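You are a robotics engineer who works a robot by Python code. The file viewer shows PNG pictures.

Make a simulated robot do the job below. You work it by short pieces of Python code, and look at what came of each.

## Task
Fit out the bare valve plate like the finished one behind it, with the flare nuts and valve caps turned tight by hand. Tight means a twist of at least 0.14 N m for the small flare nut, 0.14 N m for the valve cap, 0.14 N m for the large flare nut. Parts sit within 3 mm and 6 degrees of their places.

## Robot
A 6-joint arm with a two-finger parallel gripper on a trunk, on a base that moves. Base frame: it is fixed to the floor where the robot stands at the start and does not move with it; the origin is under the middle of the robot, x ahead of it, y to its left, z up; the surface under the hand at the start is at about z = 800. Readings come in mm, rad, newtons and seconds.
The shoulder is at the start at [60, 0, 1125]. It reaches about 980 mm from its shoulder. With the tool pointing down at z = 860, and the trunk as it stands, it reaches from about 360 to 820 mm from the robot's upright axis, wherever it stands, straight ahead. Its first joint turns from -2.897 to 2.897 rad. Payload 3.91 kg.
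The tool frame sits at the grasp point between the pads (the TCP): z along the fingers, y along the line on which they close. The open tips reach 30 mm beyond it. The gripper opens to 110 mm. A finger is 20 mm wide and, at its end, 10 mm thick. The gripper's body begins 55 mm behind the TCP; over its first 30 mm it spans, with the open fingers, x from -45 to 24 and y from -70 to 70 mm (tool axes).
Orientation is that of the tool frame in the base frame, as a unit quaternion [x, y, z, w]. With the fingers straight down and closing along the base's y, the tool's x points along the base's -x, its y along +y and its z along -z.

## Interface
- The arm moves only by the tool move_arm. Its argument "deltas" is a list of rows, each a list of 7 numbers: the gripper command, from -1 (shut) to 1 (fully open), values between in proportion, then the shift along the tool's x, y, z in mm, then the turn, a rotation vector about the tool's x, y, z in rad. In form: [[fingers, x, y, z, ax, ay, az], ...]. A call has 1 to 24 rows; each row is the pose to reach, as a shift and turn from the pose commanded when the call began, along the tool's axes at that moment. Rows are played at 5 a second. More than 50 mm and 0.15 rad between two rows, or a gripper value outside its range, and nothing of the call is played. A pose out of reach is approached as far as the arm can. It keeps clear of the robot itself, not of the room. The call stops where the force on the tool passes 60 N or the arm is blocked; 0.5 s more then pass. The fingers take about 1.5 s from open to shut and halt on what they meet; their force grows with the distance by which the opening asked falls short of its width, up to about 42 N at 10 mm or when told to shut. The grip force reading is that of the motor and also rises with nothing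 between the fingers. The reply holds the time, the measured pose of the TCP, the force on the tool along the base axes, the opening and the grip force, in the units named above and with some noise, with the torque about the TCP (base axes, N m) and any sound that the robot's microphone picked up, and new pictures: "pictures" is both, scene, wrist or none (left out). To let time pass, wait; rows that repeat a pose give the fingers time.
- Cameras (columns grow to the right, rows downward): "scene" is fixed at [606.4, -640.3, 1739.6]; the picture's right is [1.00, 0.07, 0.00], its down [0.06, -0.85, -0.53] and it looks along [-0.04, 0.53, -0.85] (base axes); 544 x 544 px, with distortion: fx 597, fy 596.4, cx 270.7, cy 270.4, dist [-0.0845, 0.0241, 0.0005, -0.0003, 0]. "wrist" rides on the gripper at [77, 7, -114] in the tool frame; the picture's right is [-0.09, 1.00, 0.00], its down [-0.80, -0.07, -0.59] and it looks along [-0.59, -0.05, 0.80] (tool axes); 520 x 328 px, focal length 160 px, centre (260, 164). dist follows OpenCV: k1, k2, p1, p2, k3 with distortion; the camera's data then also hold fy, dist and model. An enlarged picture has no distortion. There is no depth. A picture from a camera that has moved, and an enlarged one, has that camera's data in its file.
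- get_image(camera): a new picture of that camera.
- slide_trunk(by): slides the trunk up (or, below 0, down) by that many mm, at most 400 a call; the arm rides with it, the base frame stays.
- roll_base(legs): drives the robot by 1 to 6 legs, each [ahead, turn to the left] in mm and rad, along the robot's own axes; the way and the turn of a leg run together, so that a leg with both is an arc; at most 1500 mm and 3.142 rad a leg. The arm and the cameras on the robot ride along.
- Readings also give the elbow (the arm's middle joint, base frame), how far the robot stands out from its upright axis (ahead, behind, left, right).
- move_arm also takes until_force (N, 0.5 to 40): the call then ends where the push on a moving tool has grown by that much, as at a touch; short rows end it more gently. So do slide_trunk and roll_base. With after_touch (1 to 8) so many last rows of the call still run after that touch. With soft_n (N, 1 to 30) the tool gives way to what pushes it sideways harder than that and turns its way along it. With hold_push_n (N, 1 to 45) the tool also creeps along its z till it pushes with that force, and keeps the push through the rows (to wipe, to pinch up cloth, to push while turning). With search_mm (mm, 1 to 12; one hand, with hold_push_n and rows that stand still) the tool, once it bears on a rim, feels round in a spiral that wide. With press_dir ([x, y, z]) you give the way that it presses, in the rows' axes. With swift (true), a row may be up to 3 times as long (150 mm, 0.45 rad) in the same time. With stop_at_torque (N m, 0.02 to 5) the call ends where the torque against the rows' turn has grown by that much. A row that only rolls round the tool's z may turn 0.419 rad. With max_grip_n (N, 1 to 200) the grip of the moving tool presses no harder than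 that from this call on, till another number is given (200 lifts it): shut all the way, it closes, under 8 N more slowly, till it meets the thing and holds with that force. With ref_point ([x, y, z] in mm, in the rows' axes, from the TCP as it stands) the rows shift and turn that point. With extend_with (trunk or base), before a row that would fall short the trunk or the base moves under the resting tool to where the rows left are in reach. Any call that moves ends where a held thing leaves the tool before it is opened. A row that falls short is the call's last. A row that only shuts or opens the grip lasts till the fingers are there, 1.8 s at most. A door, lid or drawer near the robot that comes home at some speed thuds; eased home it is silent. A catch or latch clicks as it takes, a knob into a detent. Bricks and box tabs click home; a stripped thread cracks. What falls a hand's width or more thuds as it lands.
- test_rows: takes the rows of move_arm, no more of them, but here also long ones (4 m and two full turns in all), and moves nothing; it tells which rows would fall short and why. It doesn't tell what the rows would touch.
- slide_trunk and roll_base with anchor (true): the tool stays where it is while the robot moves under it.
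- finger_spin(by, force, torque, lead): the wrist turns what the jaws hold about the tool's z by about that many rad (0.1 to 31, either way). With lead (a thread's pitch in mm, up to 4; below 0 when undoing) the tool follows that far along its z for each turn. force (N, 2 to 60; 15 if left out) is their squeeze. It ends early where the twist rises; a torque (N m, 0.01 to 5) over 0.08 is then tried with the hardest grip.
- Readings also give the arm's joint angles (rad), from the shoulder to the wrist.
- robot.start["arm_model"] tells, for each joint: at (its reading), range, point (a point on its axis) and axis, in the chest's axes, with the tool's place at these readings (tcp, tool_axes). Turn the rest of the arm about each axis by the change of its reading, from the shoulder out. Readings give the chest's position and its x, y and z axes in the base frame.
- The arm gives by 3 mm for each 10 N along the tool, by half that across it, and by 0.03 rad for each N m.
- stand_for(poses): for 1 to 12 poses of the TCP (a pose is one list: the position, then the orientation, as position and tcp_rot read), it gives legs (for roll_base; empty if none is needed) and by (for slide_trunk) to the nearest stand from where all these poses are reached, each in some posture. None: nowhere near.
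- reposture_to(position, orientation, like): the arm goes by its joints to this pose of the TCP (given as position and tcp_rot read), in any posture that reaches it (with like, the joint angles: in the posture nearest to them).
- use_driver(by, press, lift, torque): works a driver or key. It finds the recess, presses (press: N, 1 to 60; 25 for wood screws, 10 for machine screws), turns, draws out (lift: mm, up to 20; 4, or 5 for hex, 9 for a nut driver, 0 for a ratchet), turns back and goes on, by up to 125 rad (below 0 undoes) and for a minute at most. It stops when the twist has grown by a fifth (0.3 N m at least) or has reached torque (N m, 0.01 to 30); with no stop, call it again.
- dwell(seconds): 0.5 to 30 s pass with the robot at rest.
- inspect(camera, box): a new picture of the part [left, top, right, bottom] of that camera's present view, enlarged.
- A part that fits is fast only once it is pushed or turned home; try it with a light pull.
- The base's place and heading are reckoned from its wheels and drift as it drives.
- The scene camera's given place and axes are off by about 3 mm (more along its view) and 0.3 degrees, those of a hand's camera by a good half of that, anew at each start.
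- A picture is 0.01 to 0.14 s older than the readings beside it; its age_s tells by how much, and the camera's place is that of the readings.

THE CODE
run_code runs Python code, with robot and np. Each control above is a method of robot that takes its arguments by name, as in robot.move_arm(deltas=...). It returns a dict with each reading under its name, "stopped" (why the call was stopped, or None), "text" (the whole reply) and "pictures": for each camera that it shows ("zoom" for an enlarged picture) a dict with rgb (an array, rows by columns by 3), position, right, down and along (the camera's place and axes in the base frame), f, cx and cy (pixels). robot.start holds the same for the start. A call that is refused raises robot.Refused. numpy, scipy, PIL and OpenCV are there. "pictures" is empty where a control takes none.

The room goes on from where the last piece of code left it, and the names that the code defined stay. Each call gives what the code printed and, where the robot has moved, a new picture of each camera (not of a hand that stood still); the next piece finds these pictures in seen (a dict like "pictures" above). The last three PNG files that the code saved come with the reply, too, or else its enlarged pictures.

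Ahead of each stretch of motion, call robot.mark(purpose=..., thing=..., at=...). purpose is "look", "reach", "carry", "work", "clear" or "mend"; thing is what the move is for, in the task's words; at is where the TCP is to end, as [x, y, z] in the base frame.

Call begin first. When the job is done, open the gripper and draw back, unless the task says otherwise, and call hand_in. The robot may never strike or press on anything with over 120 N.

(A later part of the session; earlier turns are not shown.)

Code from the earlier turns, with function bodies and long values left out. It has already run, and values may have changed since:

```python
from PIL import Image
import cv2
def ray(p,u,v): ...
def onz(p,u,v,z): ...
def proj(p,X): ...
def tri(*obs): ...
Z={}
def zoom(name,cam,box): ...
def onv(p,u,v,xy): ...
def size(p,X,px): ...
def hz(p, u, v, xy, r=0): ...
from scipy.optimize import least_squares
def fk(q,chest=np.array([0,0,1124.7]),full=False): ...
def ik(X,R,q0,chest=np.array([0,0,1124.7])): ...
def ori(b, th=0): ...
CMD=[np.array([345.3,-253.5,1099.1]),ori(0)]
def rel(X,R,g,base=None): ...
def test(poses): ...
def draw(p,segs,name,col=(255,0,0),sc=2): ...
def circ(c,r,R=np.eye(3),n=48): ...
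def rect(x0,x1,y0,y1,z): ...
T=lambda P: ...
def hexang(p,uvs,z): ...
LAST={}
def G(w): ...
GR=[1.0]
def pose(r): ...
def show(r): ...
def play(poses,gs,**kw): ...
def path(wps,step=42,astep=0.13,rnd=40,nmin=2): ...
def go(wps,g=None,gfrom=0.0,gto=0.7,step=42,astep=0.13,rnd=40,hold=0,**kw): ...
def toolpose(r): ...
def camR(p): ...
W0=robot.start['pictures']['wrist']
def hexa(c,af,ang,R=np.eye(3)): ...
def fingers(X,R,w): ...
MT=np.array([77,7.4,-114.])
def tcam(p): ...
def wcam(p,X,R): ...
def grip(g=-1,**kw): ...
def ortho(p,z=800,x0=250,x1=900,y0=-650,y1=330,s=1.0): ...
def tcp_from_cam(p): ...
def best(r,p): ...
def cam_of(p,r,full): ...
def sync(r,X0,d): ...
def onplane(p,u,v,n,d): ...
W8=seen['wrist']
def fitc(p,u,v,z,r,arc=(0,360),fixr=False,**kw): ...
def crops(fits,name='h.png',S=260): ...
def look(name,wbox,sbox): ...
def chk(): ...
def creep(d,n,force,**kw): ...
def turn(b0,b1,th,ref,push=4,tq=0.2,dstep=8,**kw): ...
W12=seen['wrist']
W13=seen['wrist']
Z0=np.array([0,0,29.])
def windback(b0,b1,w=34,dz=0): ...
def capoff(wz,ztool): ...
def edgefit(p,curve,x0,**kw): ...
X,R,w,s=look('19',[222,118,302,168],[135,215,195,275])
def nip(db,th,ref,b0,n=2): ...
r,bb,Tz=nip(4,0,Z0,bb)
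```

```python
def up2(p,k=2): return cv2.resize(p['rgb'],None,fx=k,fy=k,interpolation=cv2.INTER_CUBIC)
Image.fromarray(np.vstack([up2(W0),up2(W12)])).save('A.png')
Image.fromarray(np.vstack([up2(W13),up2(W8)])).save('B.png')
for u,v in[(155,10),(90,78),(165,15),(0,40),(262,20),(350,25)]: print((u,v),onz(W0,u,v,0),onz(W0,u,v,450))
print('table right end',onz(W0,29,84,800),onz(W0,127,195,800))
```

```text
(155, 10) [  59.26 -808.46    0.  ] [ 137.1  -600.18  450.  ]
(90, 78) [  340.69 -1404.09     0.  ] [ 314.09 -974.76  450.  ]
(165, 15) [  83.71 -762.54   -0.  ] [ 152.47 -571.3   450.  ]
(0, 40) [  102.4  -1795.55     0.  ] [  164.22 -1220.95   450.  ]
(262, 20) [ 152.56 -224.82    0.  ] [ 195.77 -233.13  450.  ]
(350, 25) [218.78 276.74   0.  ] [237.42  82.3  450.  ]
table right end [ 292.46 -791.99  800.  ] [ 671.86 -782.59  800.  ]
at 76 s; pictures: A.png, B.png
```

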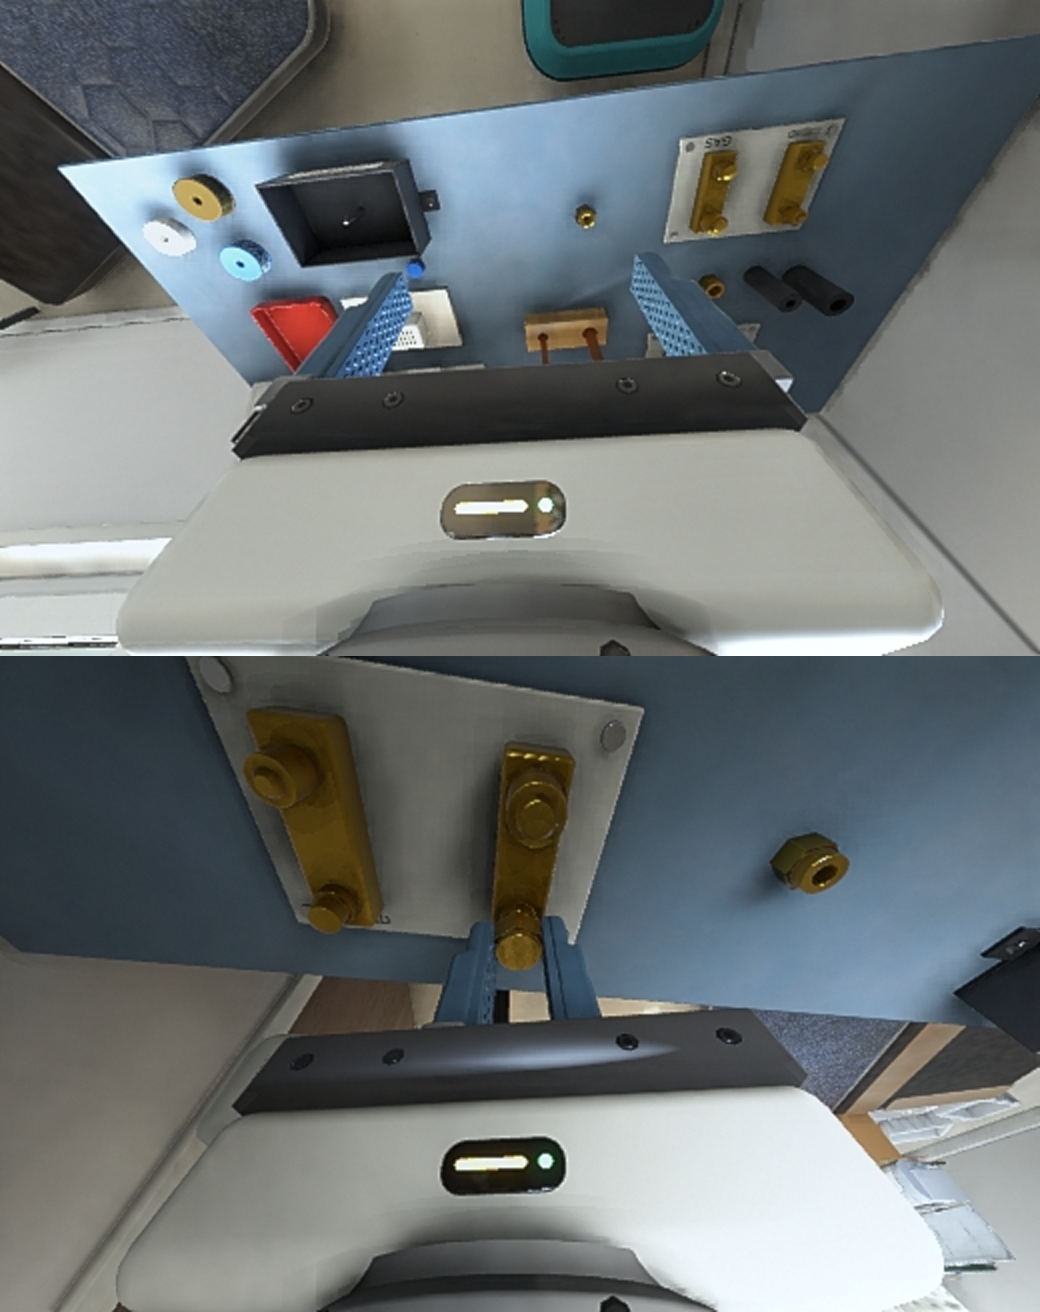

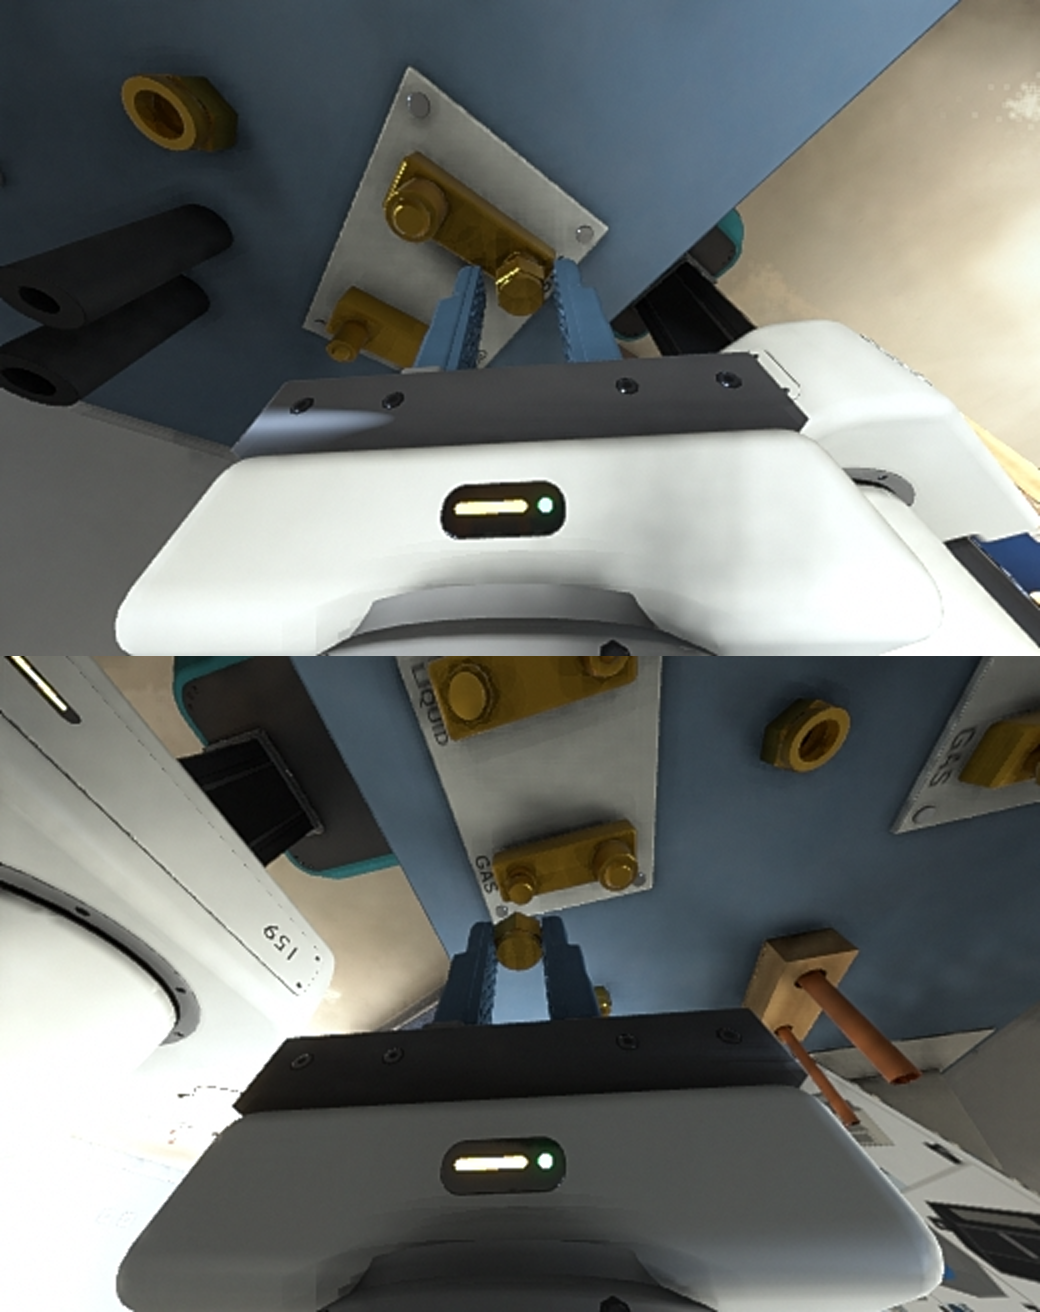

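```python
robot.mark(purpose='clear',thing='valve cap',at=[358,-32,930])
r=play([(CMD[0].copy(),CMD[1])],[G(36)])
Rv=ori(12,-24);Cv=np.array([30,-420,850.]);Xv=Cv-Rv@MT;print(Xv)
wps=[((360,-35,935),ori(-92)),((335,-250,955),ori(-45)),((190,-395,930),ori(0,-15)),(Xv,Rv)]
print(test(wps))
ch=np.array([0,0,1025.]);q=LAST['r']['joint angles']
for X_,R_ in wps: q,e=ik(np.array(X_,float),R_,q,ch);print(q,round(e,2))
```

```text
[ 145.7  -402.97  777.17]
every row is in reach
[ 0.12  0.06  0.    2.48 -0.    0.61  1.49] 0.0
[ 0.74  0.16  0.    2.27 -0.    0.72  0.05] 0.0
[ 1.38  0.28  0.    2.21  0.43  0.65 -1.73] 0.0
[ 1.56  0.69  0.    2.18  0.88  0.54 -2.6 ] 0.0
at 77 s; pictures: scene, wrist
```

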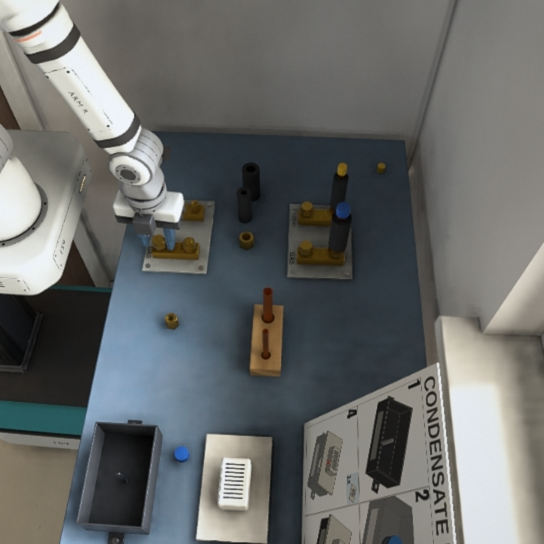

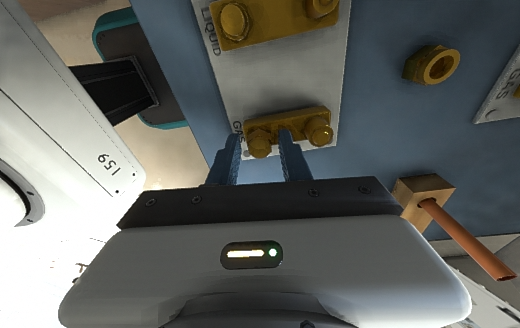

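```python
robot.mark(purpose='mend',thing='valve cap',at=[float(v) for v in Xv])
r=go([((360,-35,940),ori(-92)),((335,-290,975),ori(-40,-14))],rnd=50)
W21=robot.get_image(camera='wrist')['pictures']['wrist']
zoom('a','wrist',[130,60,400,230]);zoom('b','scene',[135,190,225,280]);
```

```text
t 80.0 pos [ 338.4 -289.4  974.8] err [ 3.4  0.6 -0.2] rot err(mrad) [-2.89 -1.48 13.69] F [-0.4, -0.1, -0.4] T [0.0, 0.01, 0.0] w 36.4 gf 0.0 stop None
at 80 s; pictures: scene, wrist, 182_zoom.png, 183_zoom.png
```

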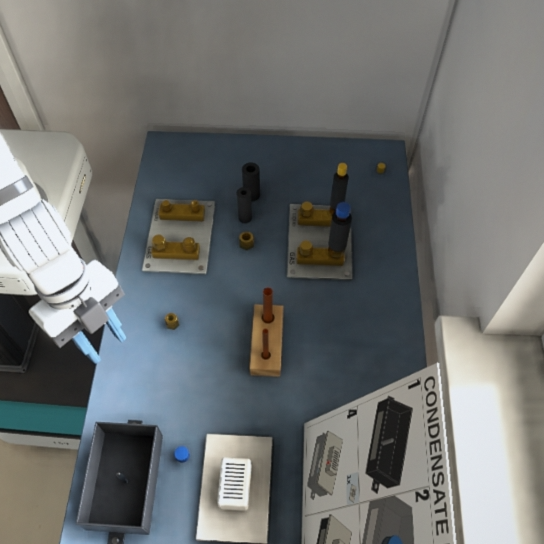

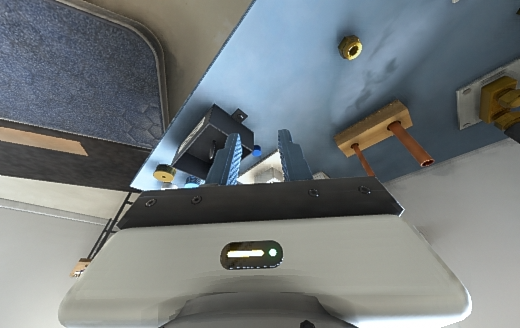

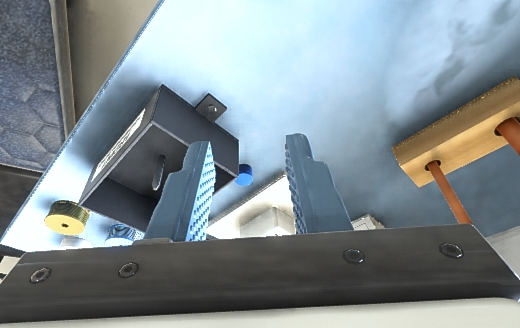

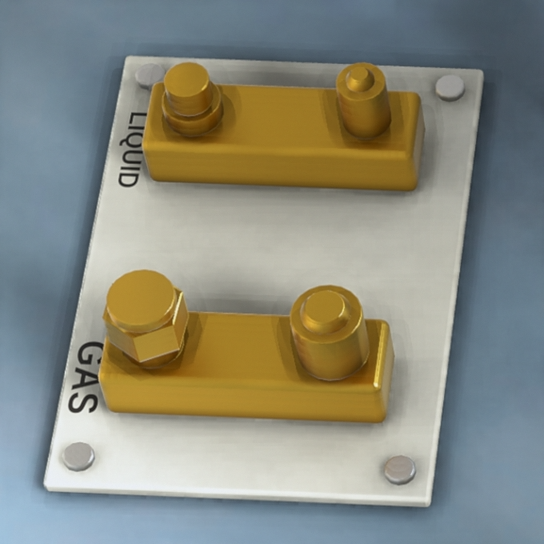

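```python
def resync():
    W=robot.get_image(camera='wrist')['pictures']['wrist'];CMD[0],CMD[1]=best(LAST['r'],W);return W
resync()
print(tri((W0,162,20),(W21,158,35)))
r=go([((195,-390,935),ori(-5,-18)),(Xv,Rv)],rnd=60,step=36)
W22=resync()
Image.fromarray(up2(W22,2.4)).save('A.png')
```

```text
(array([  99.76, -713.76,  106.32]), [31.07, 31.07])
t 82.7 pos [ 144.9 -402.9  777.4] err [-0.8   0.07  0.23] rot err(mrad) [4.14 4.01 0.5 ] F [0.4, -0.1, 0.8] T [0.02, -0.04, 0.03] w 36.4 gf 0.2 stop None
at 83 s; pictures: scene, wrist, A.png
```

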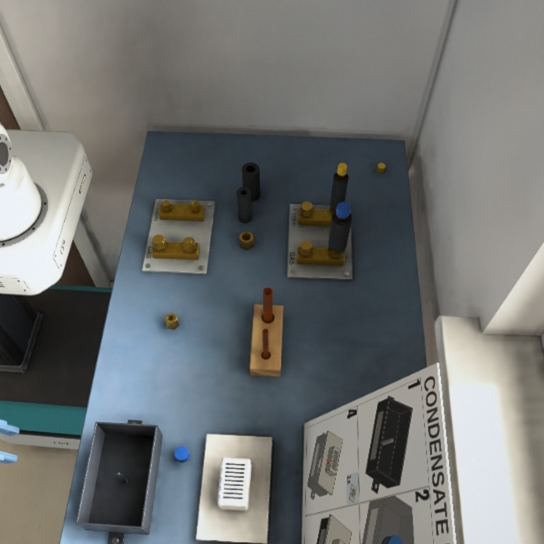

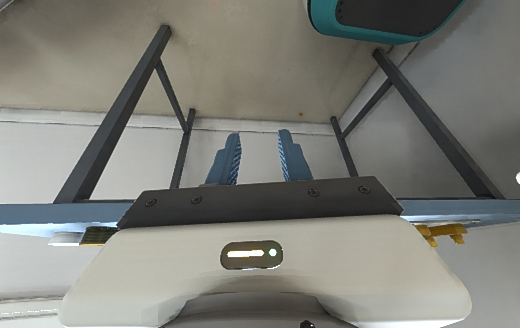

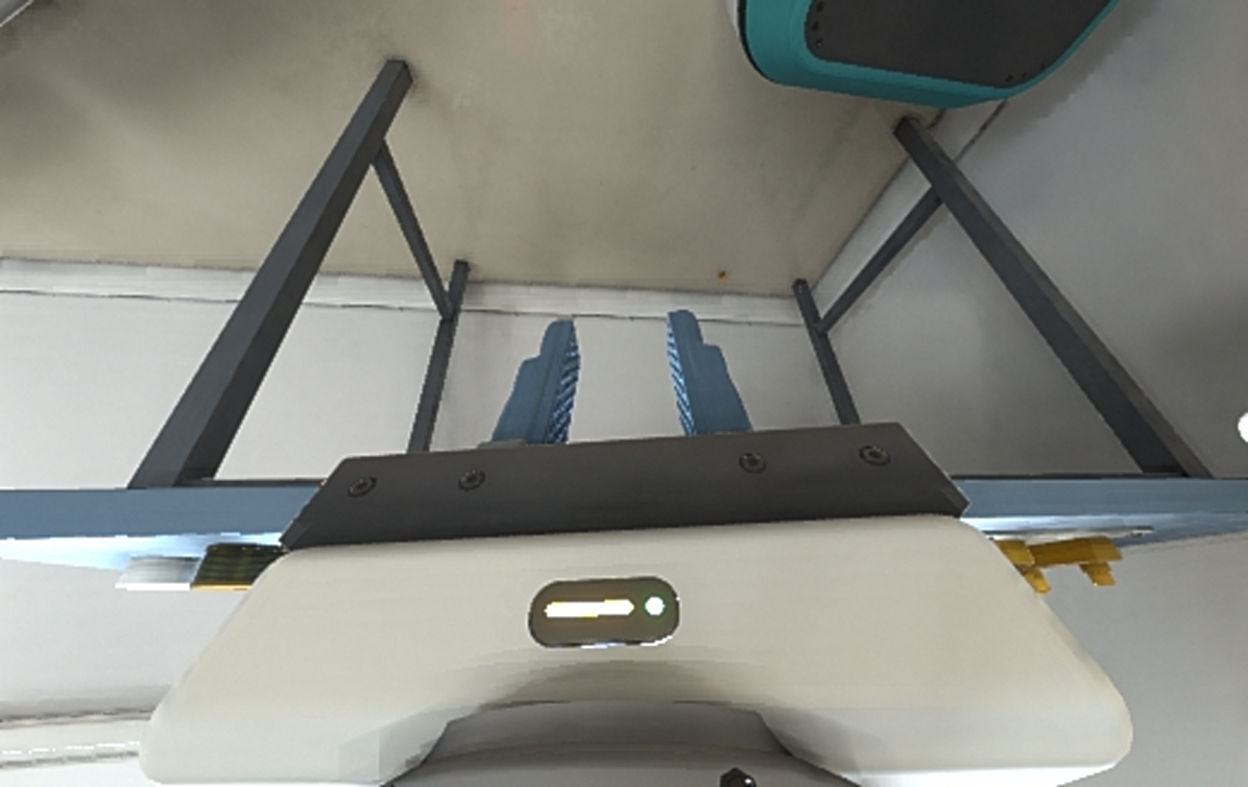

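```python
zoom('fl','wrist',[280,101,322,128]);zoom('fl2','wrist',[150,10,420,180])
print('cap',onz(W22,300.5,114,8))
for n,(u,v) in dict(legNR=(166,26),legNL=(377,50),legFR=(192,109),legFL=(333,117),wallA=(100,109),wallB=(300,121),corner=(338,122),lwall=(391,47)).items(): print(n,onz(W22,u,v,0))
def onx(p,u,v,x):
    o,d=ray(p,u,v);return o+d*(x-o[0])/d[0]
print('edge top',onx(W22,30,223,290),'edge bottom',onx(W22,30,203,290),onx(W22,450,200,280),onx(W22,450,221,280))
print('rail',onx(W22,100,199,330),onx(W22,440,197,325))
```

```text
cap [772.02  -3.75   8.  ]
legNR [ 366.27 -738.84    0.  ]
legNL [347.87 236.2    0.  ]
legFR [ 804.03 -732.68    0.  ]
legFL [784.52 248.69  -0.  ]
wallA [  857.87 -1303.01     0.  ]
wallB [844.64  20.13   0.  ]
corner [828.83 314.12   0.  ]
lwall [328.12 295.52   0.  ]
edge top [ 290.   -692.63  800.95] edge bottom [ 290.   -708.    774.03] [280.   -16.14 773.56] [280.   -45.22 811.73]
rail [ 330.   -654.38  755.52] [325.    34.64 752.55]
at 83 s; pictures: 189_zoom.png, 190_zoom.png
```

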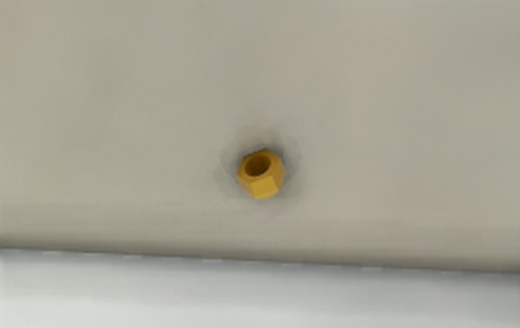

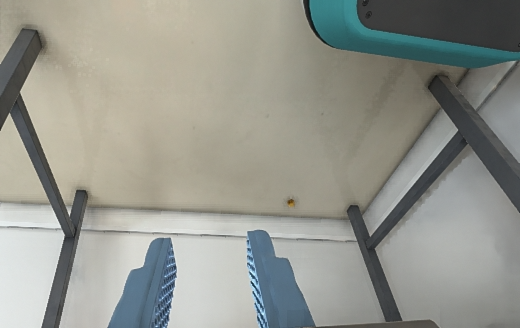

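```python
fl=Z['fl']
Image.fromarray(cv2.resize(fl['rgb'][135:215,220:300],None,fx=9,fy=9,interpolation=cv2.INTER_CUBIC)).save('A.png')
for a,b in(((248.5,182),(254,198)),((271,176),(277.5,192))):
    A_,B_=onz(fl,*a,22.8),onz(fl,*b,22.8);d=B_-A_;print(A_,B_,np.linalg.norm(d),np.degrees(np.arctan2(d[1],d[0])))
print('skirting top',onx(Z['fl2'],200,232,845),onx(Z['fl2'],330,241,840))
ch=np.array([0,0,575.]);q=np.array(LAST['r']['joint angles'])
def pol(az,r_,z): return np.array([60+r_*np.cos(np.radians(az)),r_*np.sin(np.radians(az)),z])
for X_,R_ in [(Xv-[0,0,450],Rv),(pol(-80,590,130),ori(-40)),(pol(-60,600,125),ori(-30)),(pol(-30,610,125),ori(-10)),(pol(0,640,125),ori(10,-8)),((767,-4,32),ori(20,-8)),((772,-4,32),ori(20,0))]:
    q,e=ik(np.array(X_,float),R_,q,ch);print(np.array(X_),q,round(e,2),'elbow',fk(q,ch,True)[2][3])
```

```text
[776.75  -7.92  22.8 ] [788.25  -0.48  22.8 ] 13.70296229844699 32.92927106771239
[771.2    3.45  22.8 ] [782.56  11.56  22.8 ] 13.963670902798679 35.55323604082261
skirting top [ 845.   -325.08  115.99] [840.   153.78 127.93]
[ 145.7  -402.97  327.17] [ 1.56  0.69  0.    2.18  0.88  0.54 -2.6 ] 0.0 elbow [  62.74 -283.12  860.21]
[ 162.45 -581.04  130.  ] [ 1.4   1.29  0.    1.4  -0.    0.45 -0.7 ] 0.0 elbow [ 128.48 -388.44  651.41]
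[ 360.   -519.62  125.  ] [ 1.05  1.31  0.    1.35 -0.    0.48 -0.52] 0.0 elbow [ 258.12 -343.18  641.21]
[ 588.28 -305.    125.  ] [ 0.52  1.33  0.    1.31 -0.    0.51 -0.35] 0.0 elbow [ 404.01 -198.62  635.1 ]
[700.   0. 125.] [ 0.01  1.33  0.    1.29  0.07  0.38 -0.24] 0.0 elbow [457.66  -3.22 632.06]
[767  -4  32] [ 0.02  1.76  0.    0.56  0.08  0.69 -0.43] 0.0 elbow [445.24  -7.8  461.57]
[772  -4  32] [ 0.01  1.92  0.    0.2  -0.    0.99 -0.35] 10.73 elbow [422.13  -2.05 401.29]
at 83 s; pictures: A.png
```

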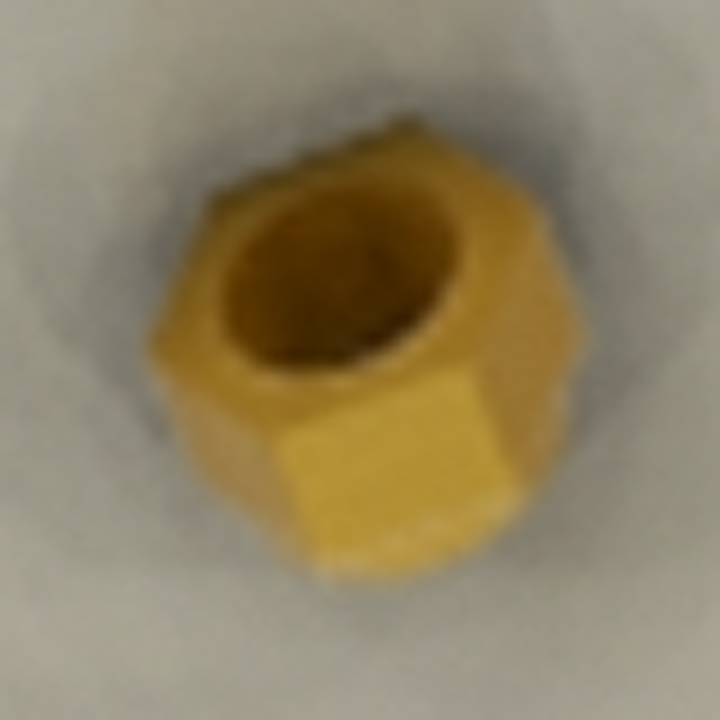

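```python
print(proj(W22,[[152,-571,450],[84,-763,0],[162,-581,100],[145,-403,300]]),onz(W22,12,8,0))
kw=dict(z=0,x0=-400,x1=950,y0=-1200,y1=400,s=3.0)
ims=[ortho(p,**kw).copy() for p in(W0,W21,W22)]
for im in ims:
    cv2.circle(im,(int(460/3),int(400/3)),int(670/3),(255,0,0),1)
Image.fromarray(np.hstack(ims)).save('A.png')
```

```text
[[ 158.3     0.72]
 [ 116.64 -106.73]
 [ 189.05  -37.96]
 [ 251.43  -14.33]] [  375.09 -1286.86     0.  ]
at 83 s; pictures: A.png
```

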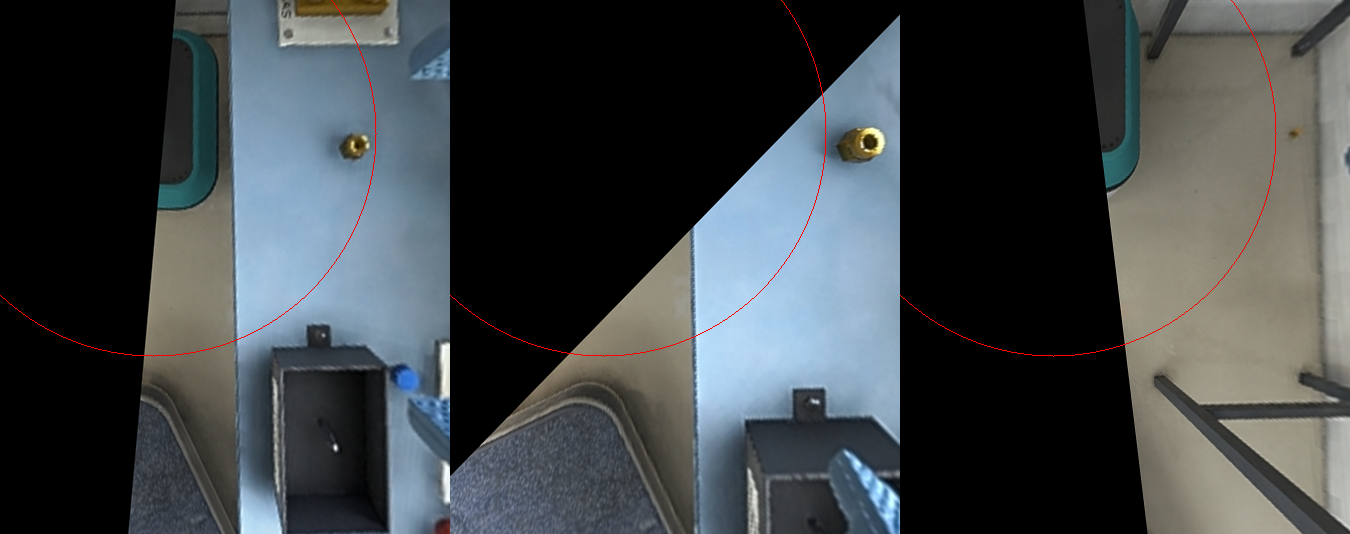

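```python
robot.mark(purpose='mend',thing='valve cap',at=[779,1,35])
r=robot.slide_trunk(by=-400);print(r['stopped'],r['position'])
left=r['trunk travel left (down, up)'][0];print(left)
r=robot.slide_trunk(by=max(left+1,-50));LAST['r']=r;print(r['text'])
W23=resync()
wps=[(pol(-80,570,150),ori(-35,-5)),(pol(-62,600,135),ori(-25,-5)),(pol(-40,610,135),ori(-8,-6)),(pol(-18,630,135),ori(12,-9)),(np.array([735,-28,125.]),ori(34,-12))]
print(test(wps))
ps=path(wps,36,rnd=80);q=np.array(r['joint angles'])
for X_,R_ in ps:
    q,e=ik(X_,R_,q,np.array(r['chest position']));print(X_.round(0),fk(q,np.array(r['chest position']),True)[2][3].round(0),round(e,1),q)
```

```text
None [145.1, -402.3, 378.9]
-50.0
time_s: 89.2
position: [144.7, -402.8, 329.5]
tcp_rot: [-0.102, 0.973, 0.024, 0.205]
wrist_force: [0.5, 0.6, -0.8]
ft_torque: [0.04, 0.02, 0.0]
grip_width: 36.4
grip_force: 0.1
joint angles: [1.56, 0.688, 0.0, 2.175, 0.871, 0.541, -2.58]
elbow: [62.4, -282.1, 862.2]
trunk travel left (down, up): [-1.0, 609.0]
robot x, y, heading: [0.0, 1.5, 0.002]
stands out: [260.0, 260.0, 263.0, 480.0]
chest position: [0.1, 0.0, 576.3]
chest axes: [[1.0, 0.0001, 0.0], [-0.0001, 1.0, 0.0001], [0.0, -0.0001, 1.0]]
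every row is in reach
[ 147. -417.  315.] [  67. -294.  850.] 0.0 [ 1.55  0.73  0.    2.14  0.89  0.51 -2.52]
[ 149. -440.  288.] [  74. -313.  828.] 0.0 [ 1.53  0.8   0.    2.08  0.91  0.44 -2.4 ]
[ 151. -463.  262.] [  82. -330.  805.] 0.0 [ 1.5   0.87  0.    2.    0.89  0.38 -2.24]
[ 153. -486.  236.] [  91. -345.  780.] 0.0 [ 1.48  0.95  0.    1.92  0.82  0.34 -2.04]
[ 155. -509.  209.] [  99. -359.  753.] 0.0 [ 1.46  1.02  0.    1.82  0.68  0.3  -1.77]
[ 160. -529.  186.] [ 111. -369.  728.] 0.0 [ 1.43  1.09  0.    1.73  0.48  0.29 -1.43]
[ 173. -542.  167.] [ 127. -374.  707.] 0.0 [ 1.39  1.15  0.    1.65  0.26  0.29 -1.06]
[ 200. -550.  151.] [ 147. -376.  687.] 0.0 [ 1.34  1.2   0.    1.57  0.2   0.31 -0.95]
[ 235. -548.  144.] [ 171. -373.  677.] 0.0 [ 1.28  1.22  0.    1.54  0.19  0.32 -0.92]
[ 270. -542.  141.] [ 194. -367.  672.] 0.0 [ 1.22  1.24  0.    1.51  0.17  0.33 -0.88]
[ 305. -534.  138.] [ 216. -359.  667.] 0.0 [ 1.16  1.25  0.    1.48  0.16  0.35 -0.84]
[ 338. -521.  137.] [ 238. -349.  664.] 0.0 [ 1.1   1.26  0.    1.47  0.16  0.35 -0.81]
[ 370. -506.  135.] [ 259. -339.  662.] 0.0 [ 1.04  1.26  0.    1.46  0.16  0.35 -0.8 ]
[ 400. -486.  135.] [ 279. -326.  662.] 0.0 [ 0.98  1.26  0.    1.46  0.16  0.35 -0.79]
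[ 429. -465.  135.] [ 298. -312.  662.] 0.0 [ 0.92  1.26  0.    1.46  0.17  0.35 -0.78]
[ 457. -444.  135.] [ 316. -298.  661.] 0.0 [ 0.86  1.26  0.    1.45  0.17  0.35 -0.76]
[ 485. -422.  135.] [ 334. -282.  659.] 0.0 [ 0.8   1.27  0.    1.44  0.17  0.35 -0.75]
[ 512. -398.  135.] [ 350. -266.  658.] 0.0 [ 0.74  1.27  0.    1.43  0.16  0.36 -0.73]
[ 536. -372.  135.] [ 365. -249.  657.] 0.0 [ 0.68  1.27  0.    1.43  0.17  0.35 -0.74]
[ 558. -344.  135.] [ 379. -231.  657.] 0.0 [ 0.63  1.27  0.    1.43  0.19  0.35 -0.75]
[ 579. -315.  135.] [ 392. -212.  657.] 0.0 [ 0.57  1.27  0.    1.43  0.21  0.34 -0.76]
[ 598. -286.  135.] [ 403. -193.  656.] 0.0 [ 0.51  1.28  0.    1.42  0.22  0.34 -0.76]
[ 618. -256.  135.] [ 414. -173.  654.] 0.0 [ 0.46  1.28  0.    1.41  0.23  0.34 -0.77]
[ 637. -226.  135.] [ 424. -153.  652.] 0.0 [ 0.4   1.29  0.    1.39  0.23  0.35 -0.77]
[ 655. -195.  134.] [ 432. -133.  648.] 0.0 [ 0.34  1.3   0.    1.37  0.24  0.35 -0.77]
[ 672. -164.  133.] [ 440. -114.  643.] 0.0 [ 0.29  1.31  0.    1.34  0.26  0.36 -0.8 ]
[ 688. -132.  131.] [446. -94. 637.] 0.0 [ 0.24  1.33  0.    1.3   0.27  0.38 -0.84]
[703. -99. 129.] [451. -74. 630.] 0.0 [ 0.19  1.34  0.    1.27  0.29  0.4  -0.87]
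[717. -67. 127.] [455. -55. 621.] 0.0 [ 0.14  1.36  0.    1.22  0.3   0.42 -0.9 ]
[730. -39. 126.] [458. -39. 613.] 0.0 [ 0.1   1.39  0.    1.17  0.3   0.45 -0.92]
[735. -28. 125.] [459. -32. 609.] 0.0 [ 0.08  1.4   0.    1.14  0.3   0.46 -0.93]
at 89 s; pictures: scene, wrist
```

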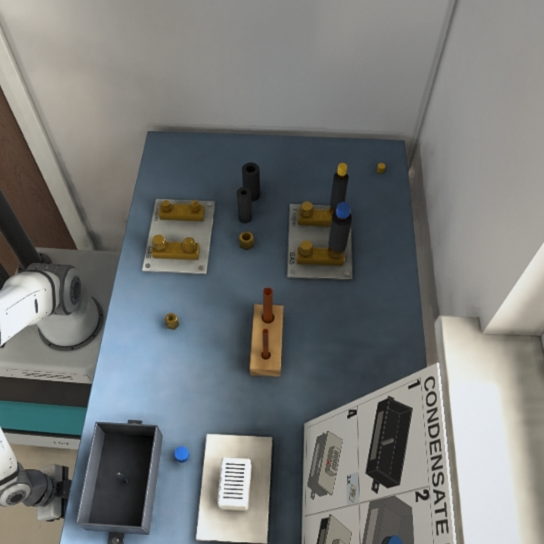

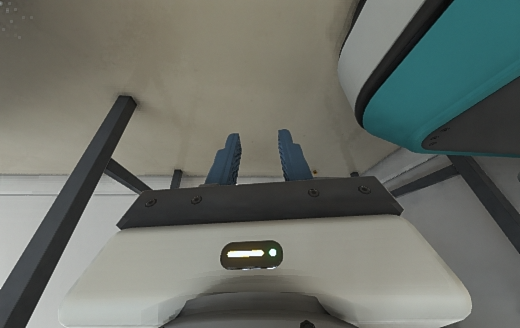

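```python
print(tri((W22,300.5,114),(W23,315,171)))
wps=[(pol(-81,600,115),ori(-35,-5)),(pol(-62,630,100),ori(-25,-5)),(pol(-40,635,100),ori(-8,-6)),(pol(-18,655,100),ori(12,-9)),(np.array([752,-17,105.]),ori(34,-13))]
print(test(wps))
ps=path(wps,40,rnd=80);q=np.array(LAST['r']['joint angles']);E=[]
for X_,R_ in ps:
    q,e=ik(X_,R_,q,np.array(LAST['r']['chest position']));E.append(fk(q,np.array(LAST['r']['chest position']),True)[2][3])
E=np.array(E);print('elbow max z under table',E[E[:,0]>190,2].max(),len(ps))
if E[E[:,0]>190,2].max()<645:
    r=go(wps,g=G(46),step=40,rnd=80);print(r['text'])
    X,R,w,s=look('24',[215,90,305,147],None)
```

```text
(array([765.43,  -6.67,  15.1 ]), [0.68, 0.68])
every row is in reach
elbow max z under table 622.1011128974942 31
t 96.4 pos [750.5 -16.6 100.6] err [-1.5  0.4 -4.4] rot err(mrad) [-5.24  3.28 -1.73] F [0.3, 0.0, -0.2] T [-0.02, 0.02, 0.01] w 45.8 gf 0.1 stop None
time_s: 96.4
position: [750.5, -16.6, 100.6]
tcp_rot: [-0.29, 0.951, 0.031, 0.106]
wrist_force: [0.3, 0.0, -0.2]
ft_torque: [-0.02, 0.02, 0.01]
grip_width: 45.8
grip_force: 0.1
joint angles: [0.063, 1.487, 0.0, 1.005, 0.286, 0.489, -0.897]
elbow: [460.7, -24.3, 573.1]
joints allow a turn about the tool's z of: [3.84, -2.094]
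trunk travel left (down, up): [-1.0, 609.0]
robot x, y, heading: [0.0, 1.5, 0.002]
stands out: [792.0, 260.0, 263.0, 263.0]
chest position: [0.3, 0.0, 576.3]
chest axes: [[1.0, 0.0, -0.0003], [0.0, 1.0, 0.0], [0.0003, 0.0, 1.0]]
best [751.29 -16.88 100.78] read [750.5 -16.6 100.6] cam [752.08 -17.16 100.96] cmd [752. -17. 105.]
at 96 s; pictures: scene, wrist, 200_zoom.png
```

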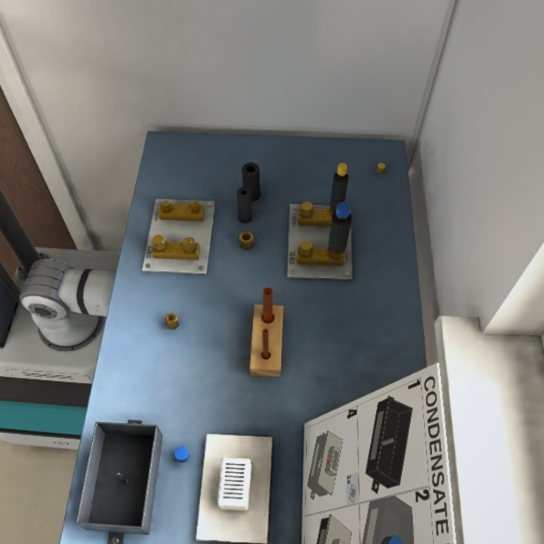

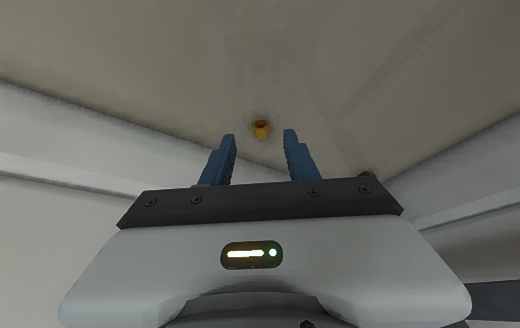

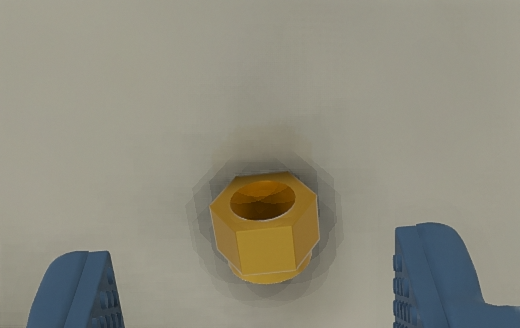

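```python
CMD[0],CMD[1]=X.copy(),R.copy()
uvs=np.array([(237,177),(289,172),(210,207),(317,198),(237,231),(291.5,225),(243,275),(296,270)],float)
def capmodel(x,af=22.7,L=12):
    a=np.array([np.cos(x[3]),np.sin(x[3]),0]);l=np.array([-a[1],a[0],0]);u=np.array([0,0,1.]);s=af/np.sqrt(3)
    c=np.array([x[0],x[1],x[2]+af/2])
    return np.array([c-l*s/2-u*af/2,c+l*s/2-u*af/2,c-l*s,c+l*s,c-l*s/2+u*af/2,c+l*s/2+u*af/2,c-l*s/2+u*af/2+a*L,c+l*s/2+u*af/2+a*L])
o=least_squares(lambda x:(proj(w,capmodel(x))-uvs).ravel(),[770,-5,0,.6]);print(o.x,np.degrees(o.x[3]),o.fun)
o=least_squares(lambda x:(proj(w,capmodel([x[0],x[1],0,x[2]],x[3],x[4]))-uvs).ravel(),[770,-5,.6,22.7,12]);print(o.x,np.degrees(o.x[2]),o.fun)
FC=o.x
W24=seen['wrist'];print('skirting',onz(W24,100,100,0),onz(W24,330,168,0),onz(W24,200,128,0))
```

```text
[777.94   1.13  -2.82   0.6 ] 34.581013386837974 [-0.35  0.09 -0.12  0.12 -0.23 -0.33  0.74 -1.39 -0.43  2.12  0.93  3.03 -0.6  -2.06  0.02 -1.79]
[776.3    0.15   0.6   21.97  12.79] 34.51662754680063 [ 0.07 -0.07 -0.64  0.11  0.71 -1.07 -0.34 -1.85  0.02  0.87  0.3   1.92  0.22 -0.21 -0.36  0.21]
skirting [ 846.7  -191.82    0.  ] [807.07 170.76   0.  ] [830.7  -71.99   0.  ]
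at 96 s; pictures: none, as the robot has not moved
```

```python
p=wcam(zoom('sk','wrist',[60,70,380,200]),X,R)
segs=[np.array([[x+0.021*250,-250,-1.5],[x-0.021*200,200,-1.5]]) for x in(820,830,840,850)]
draw(p,segs,'A.png');
```

```text
at 96 s; pictures: A.png
```

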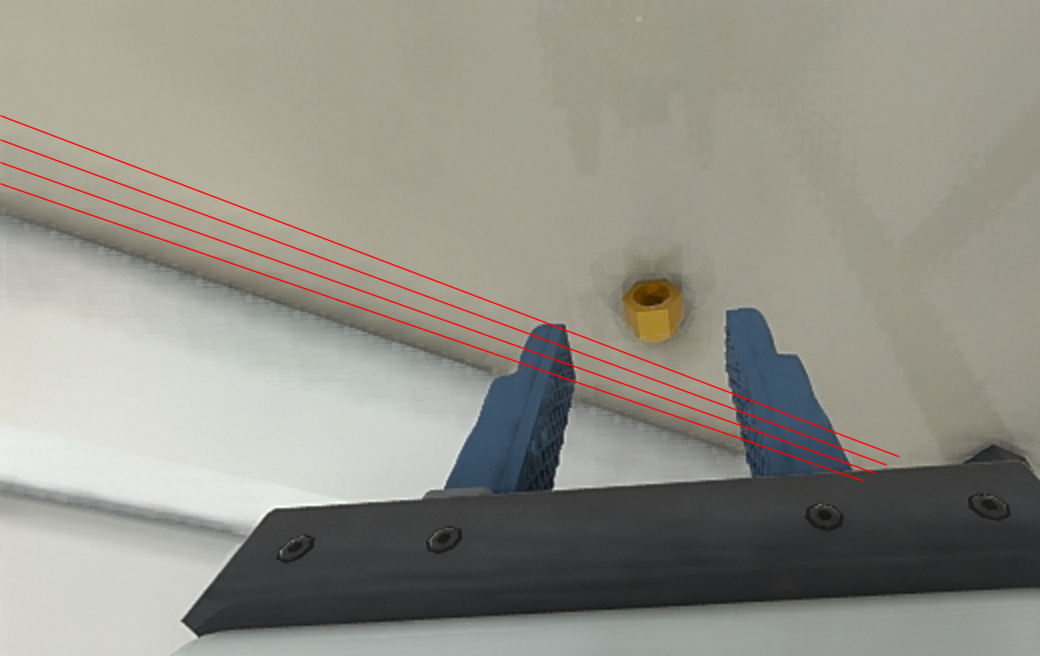

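```python
Rf=ori(34.5,-13);Pf=np.array([782.3,4.3,10.3]);Xg=Pf-22.6*Rf[:,2];print(Xg,test([(Xg+[-4,-3,25],Rf),(Xg,Rf)]))
r=go([(Xg+[-4,-3,25],Rf),(Xg+[0,0,3],Rf)],g=G(38),step=22,rnd=12)
X,R,w,s=look('25',[222,108,302,158],None)
```

```text
[778.11   1.42  32.32] every row is in reach
t 97.7 pos [778.3   0.8  36.6] err [ 0.19 -0.62  1.28] rot err(mrad) [ 5.48 -0.12 -2.71] F [0.5, 0.2, 0.0] T [0.01, -0.02, -0.03] w 37.9 gf 0.0 stop None
best [778.37   0.1   36.94] read [778.3   0.8  36.6] cam [778.43  -0.61  37.29] cmd [778.11   1.42  35.32]
at 98 s; pictures: scene, wrist, 206_zoom.png
```

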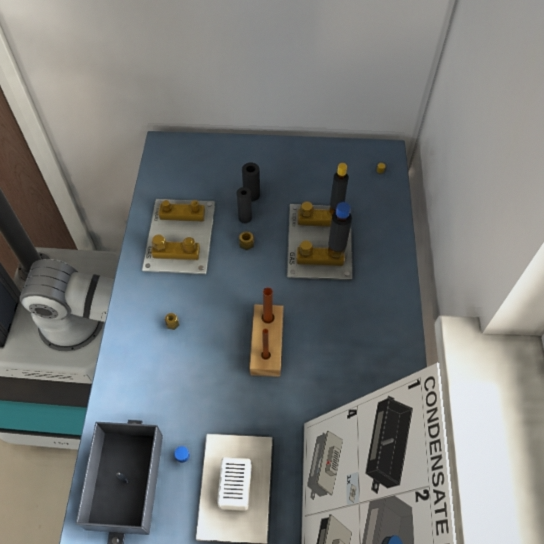

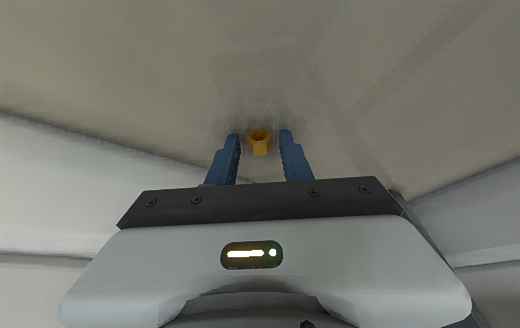

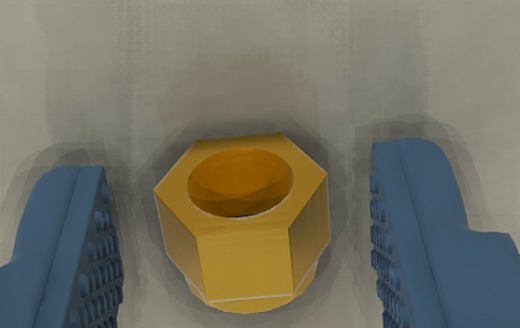

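```python
uvs=np.array([(197,140),(281,132),(153,190),(328,175),(196,235),(289,228),(206,303),(294,296)],float)
o=least_squares(lambda x:(proj(w,capmodel(x,22.7,13))-uvs).ravel(),[770,-5,0,.6]);print(o.x,np.degrees(o.x[3]),o.fun)
c=o.x[:3]+[6.5*np.cos(o.x[3]),6.5*np.sin(o.x[3]),11.35];print('centre in tool',R.T@(c-X))
r=creep([0,0,-1.0],4,3.0)
r=grip(-1,max_grip_n=13)
zoom('w26','wrist',[222,118,302,168]);
```

```text
[776.8   -0.42  -1.61   0.6 ] 34.36966091222294 [-0.07 -1.14 -0.11 -0.41 -0.2  -0.41  0.8  -0.27  0.09  2.67 -0.47  2.09  0.66 -1.51 -0.68 -1.36]
centre in tool [ 1.3   0.29 27.61]
t 99.0 pos [778.2   1.5  32.3] err [0.09 0.08 0.98] rot err(mrad) [ 5.48 -0.12 -2.71] F [1.5, 0.4, 0.3] T [0.05, -0.04, -0.01] w 37.9 gf 0.0 stop None
went [ 0.  0. -4.]
t 100.4 pos [779.4  -1.   33.5] err [ 1.29 -2.42  2.18] rot err(mrad) [ 5.85 -2.08 -0.88] F [0.6, -0.1, 0.7] T [-0.02, 0.01, 0.0] w 24.8 gf 11.6 stop None
at 100 s; pictures: scene, wrist, 210_zoom.png
```

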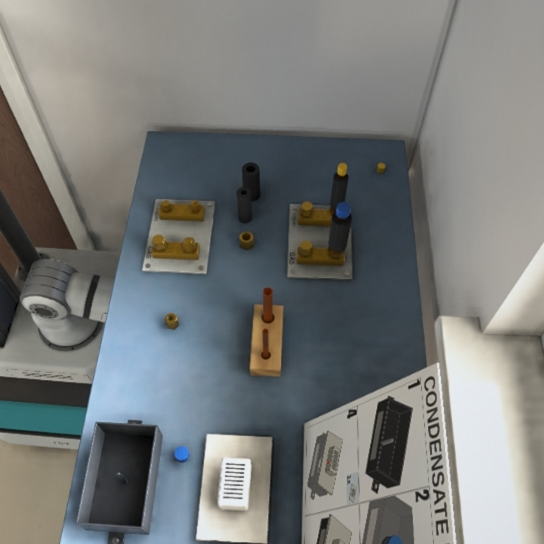

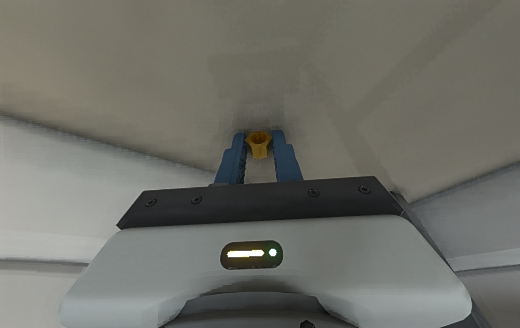

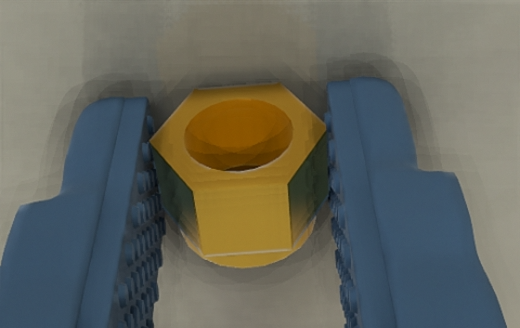

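```python
chL=np.array(LAST['r']['chest position'])
wps=[(np.array([755,-15,100.]),ori(30,-13)),(pol(-18,655,100),ori(5,-13)),(pol(-40,635,100),ori(-35,-10)),(pol(-62,630,100),ori(-75,-6)),(pol(-84,610,125),ori(-120,-5)),(np.array([100,-480,450.]),ori(-170,-5))]
print(test(wps))
ps=path(wps,34,rnd=70);q=np.array(LAST['r']['joint angles']);E=[];Q=[]
for X_,R_ in ps:
    q,e=ik(X_,R_,q,chL);E.append(fk(q,chL,True)[2][3]);Q.append(q)
E=np.array(E);print('elbow max z under table',E[E[:,0]>190,2].max(),len(ps),np.abs(np.diff(Q,axis=0)).max(0),q)
assert E[E[:,0]>190,2].max()<660
r=go([(CMD[0]+[-2,-1.5,14],Rf)],step=9)
zoom('w27','wrist',[222,118,302,168]);
```

```text
would fall short: row 6 (row 6: joint 6 at its end (1 is at the shoulder); short by 120.0 mm and 1.868 rad; another posture of the arm reaches the last pose; with extend_with the robot looks for a place from which the rows are in reach)
elbow max z under table 629.5516714303285 40 [0.05 0.13 0.   0.2  0.05 0.08 0.1 ] [ 1.45  0.47  0.    1.98 -0.14  0.69  1.62]
t 101.4 pos [777.5  -1.2  46.6] err [ 1.39 -1.12  1.28] rot err(mrad) [ 4.17 -2.61 -2.99] F [-0.9, -0.4, -1.3] T [0.01, 0.03, -0.03] w 24.8 gf 10.8 stop None
at 101 s; pictures: scene, wrist, 214_zoom.png
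```

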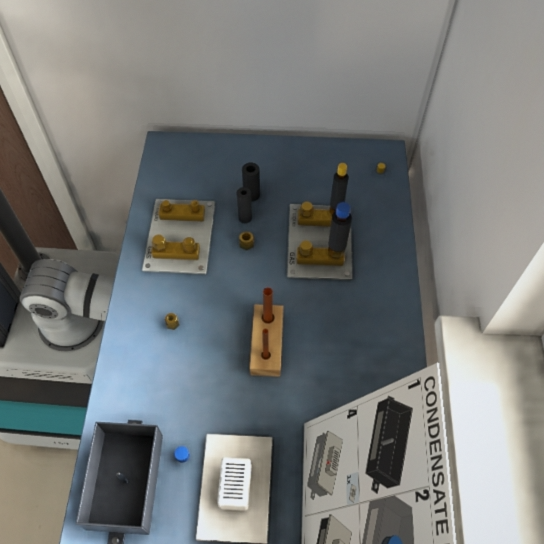

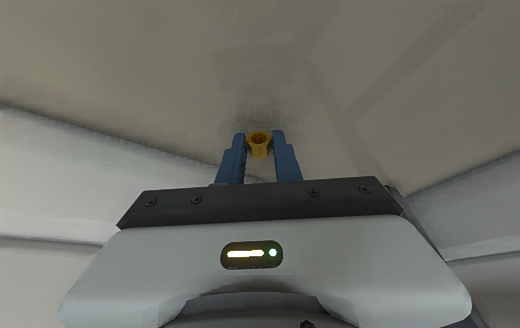

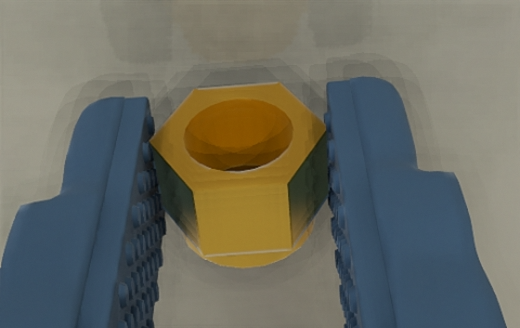

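```python
ps=path(wps,34,rnd=70);h=len(ps)//2
print(len(ps),test(ps[:h]))
r=go(wps,step=34,rnd=70);print(r['text'])
zoom('w28','wrist',[222,118,302,168]);
```

```text
40 every row is in reach
t 110.5 pos [  96.2 -483.2  446. ] err [-3.8 -3.2 -4. ] rot err(mrad) [ 8.08 -4.19  1.58] F [-0.3, -0.6, -0.3] T [0.03, 0.0, -0.01] w 24.8 gf 11.2 stop None
time_s: 110.5
position: [96.2, -483.2, 446.0]
tcp_rot: [0.995, 0.088, -0.041, 0.0]
wrist_force: [-0.3, -0.6, -0.3]
ft_torque: [0.03, 0.0, -0.01]
grip_width: 24.8
grip_force: 11.2
joint angles: [1.461, 0.487, 0.0, 1.967, -0.131, 0.693, 1.606]
elbow: [82.6, -219.4, 915.7]
joints allow a turn about the tool's z of: [1.396, -4.538]
trunk travel left (down, up): [-1.0, 609.0]
robot x, y, heading: [0.0, 1.5, 0.002]
stands out: [260.0, 260.0, 263.0, 542.0]
chest position: [0.1, -0.1, 576.3]
chest axes: [[1.0, 0.0, 0.0], [0.0, 1.0, 0.0001], [0.0, -0.0001, 1.0]]
at 110 s; pictures: scene, wrist, 219_zoom.png
```

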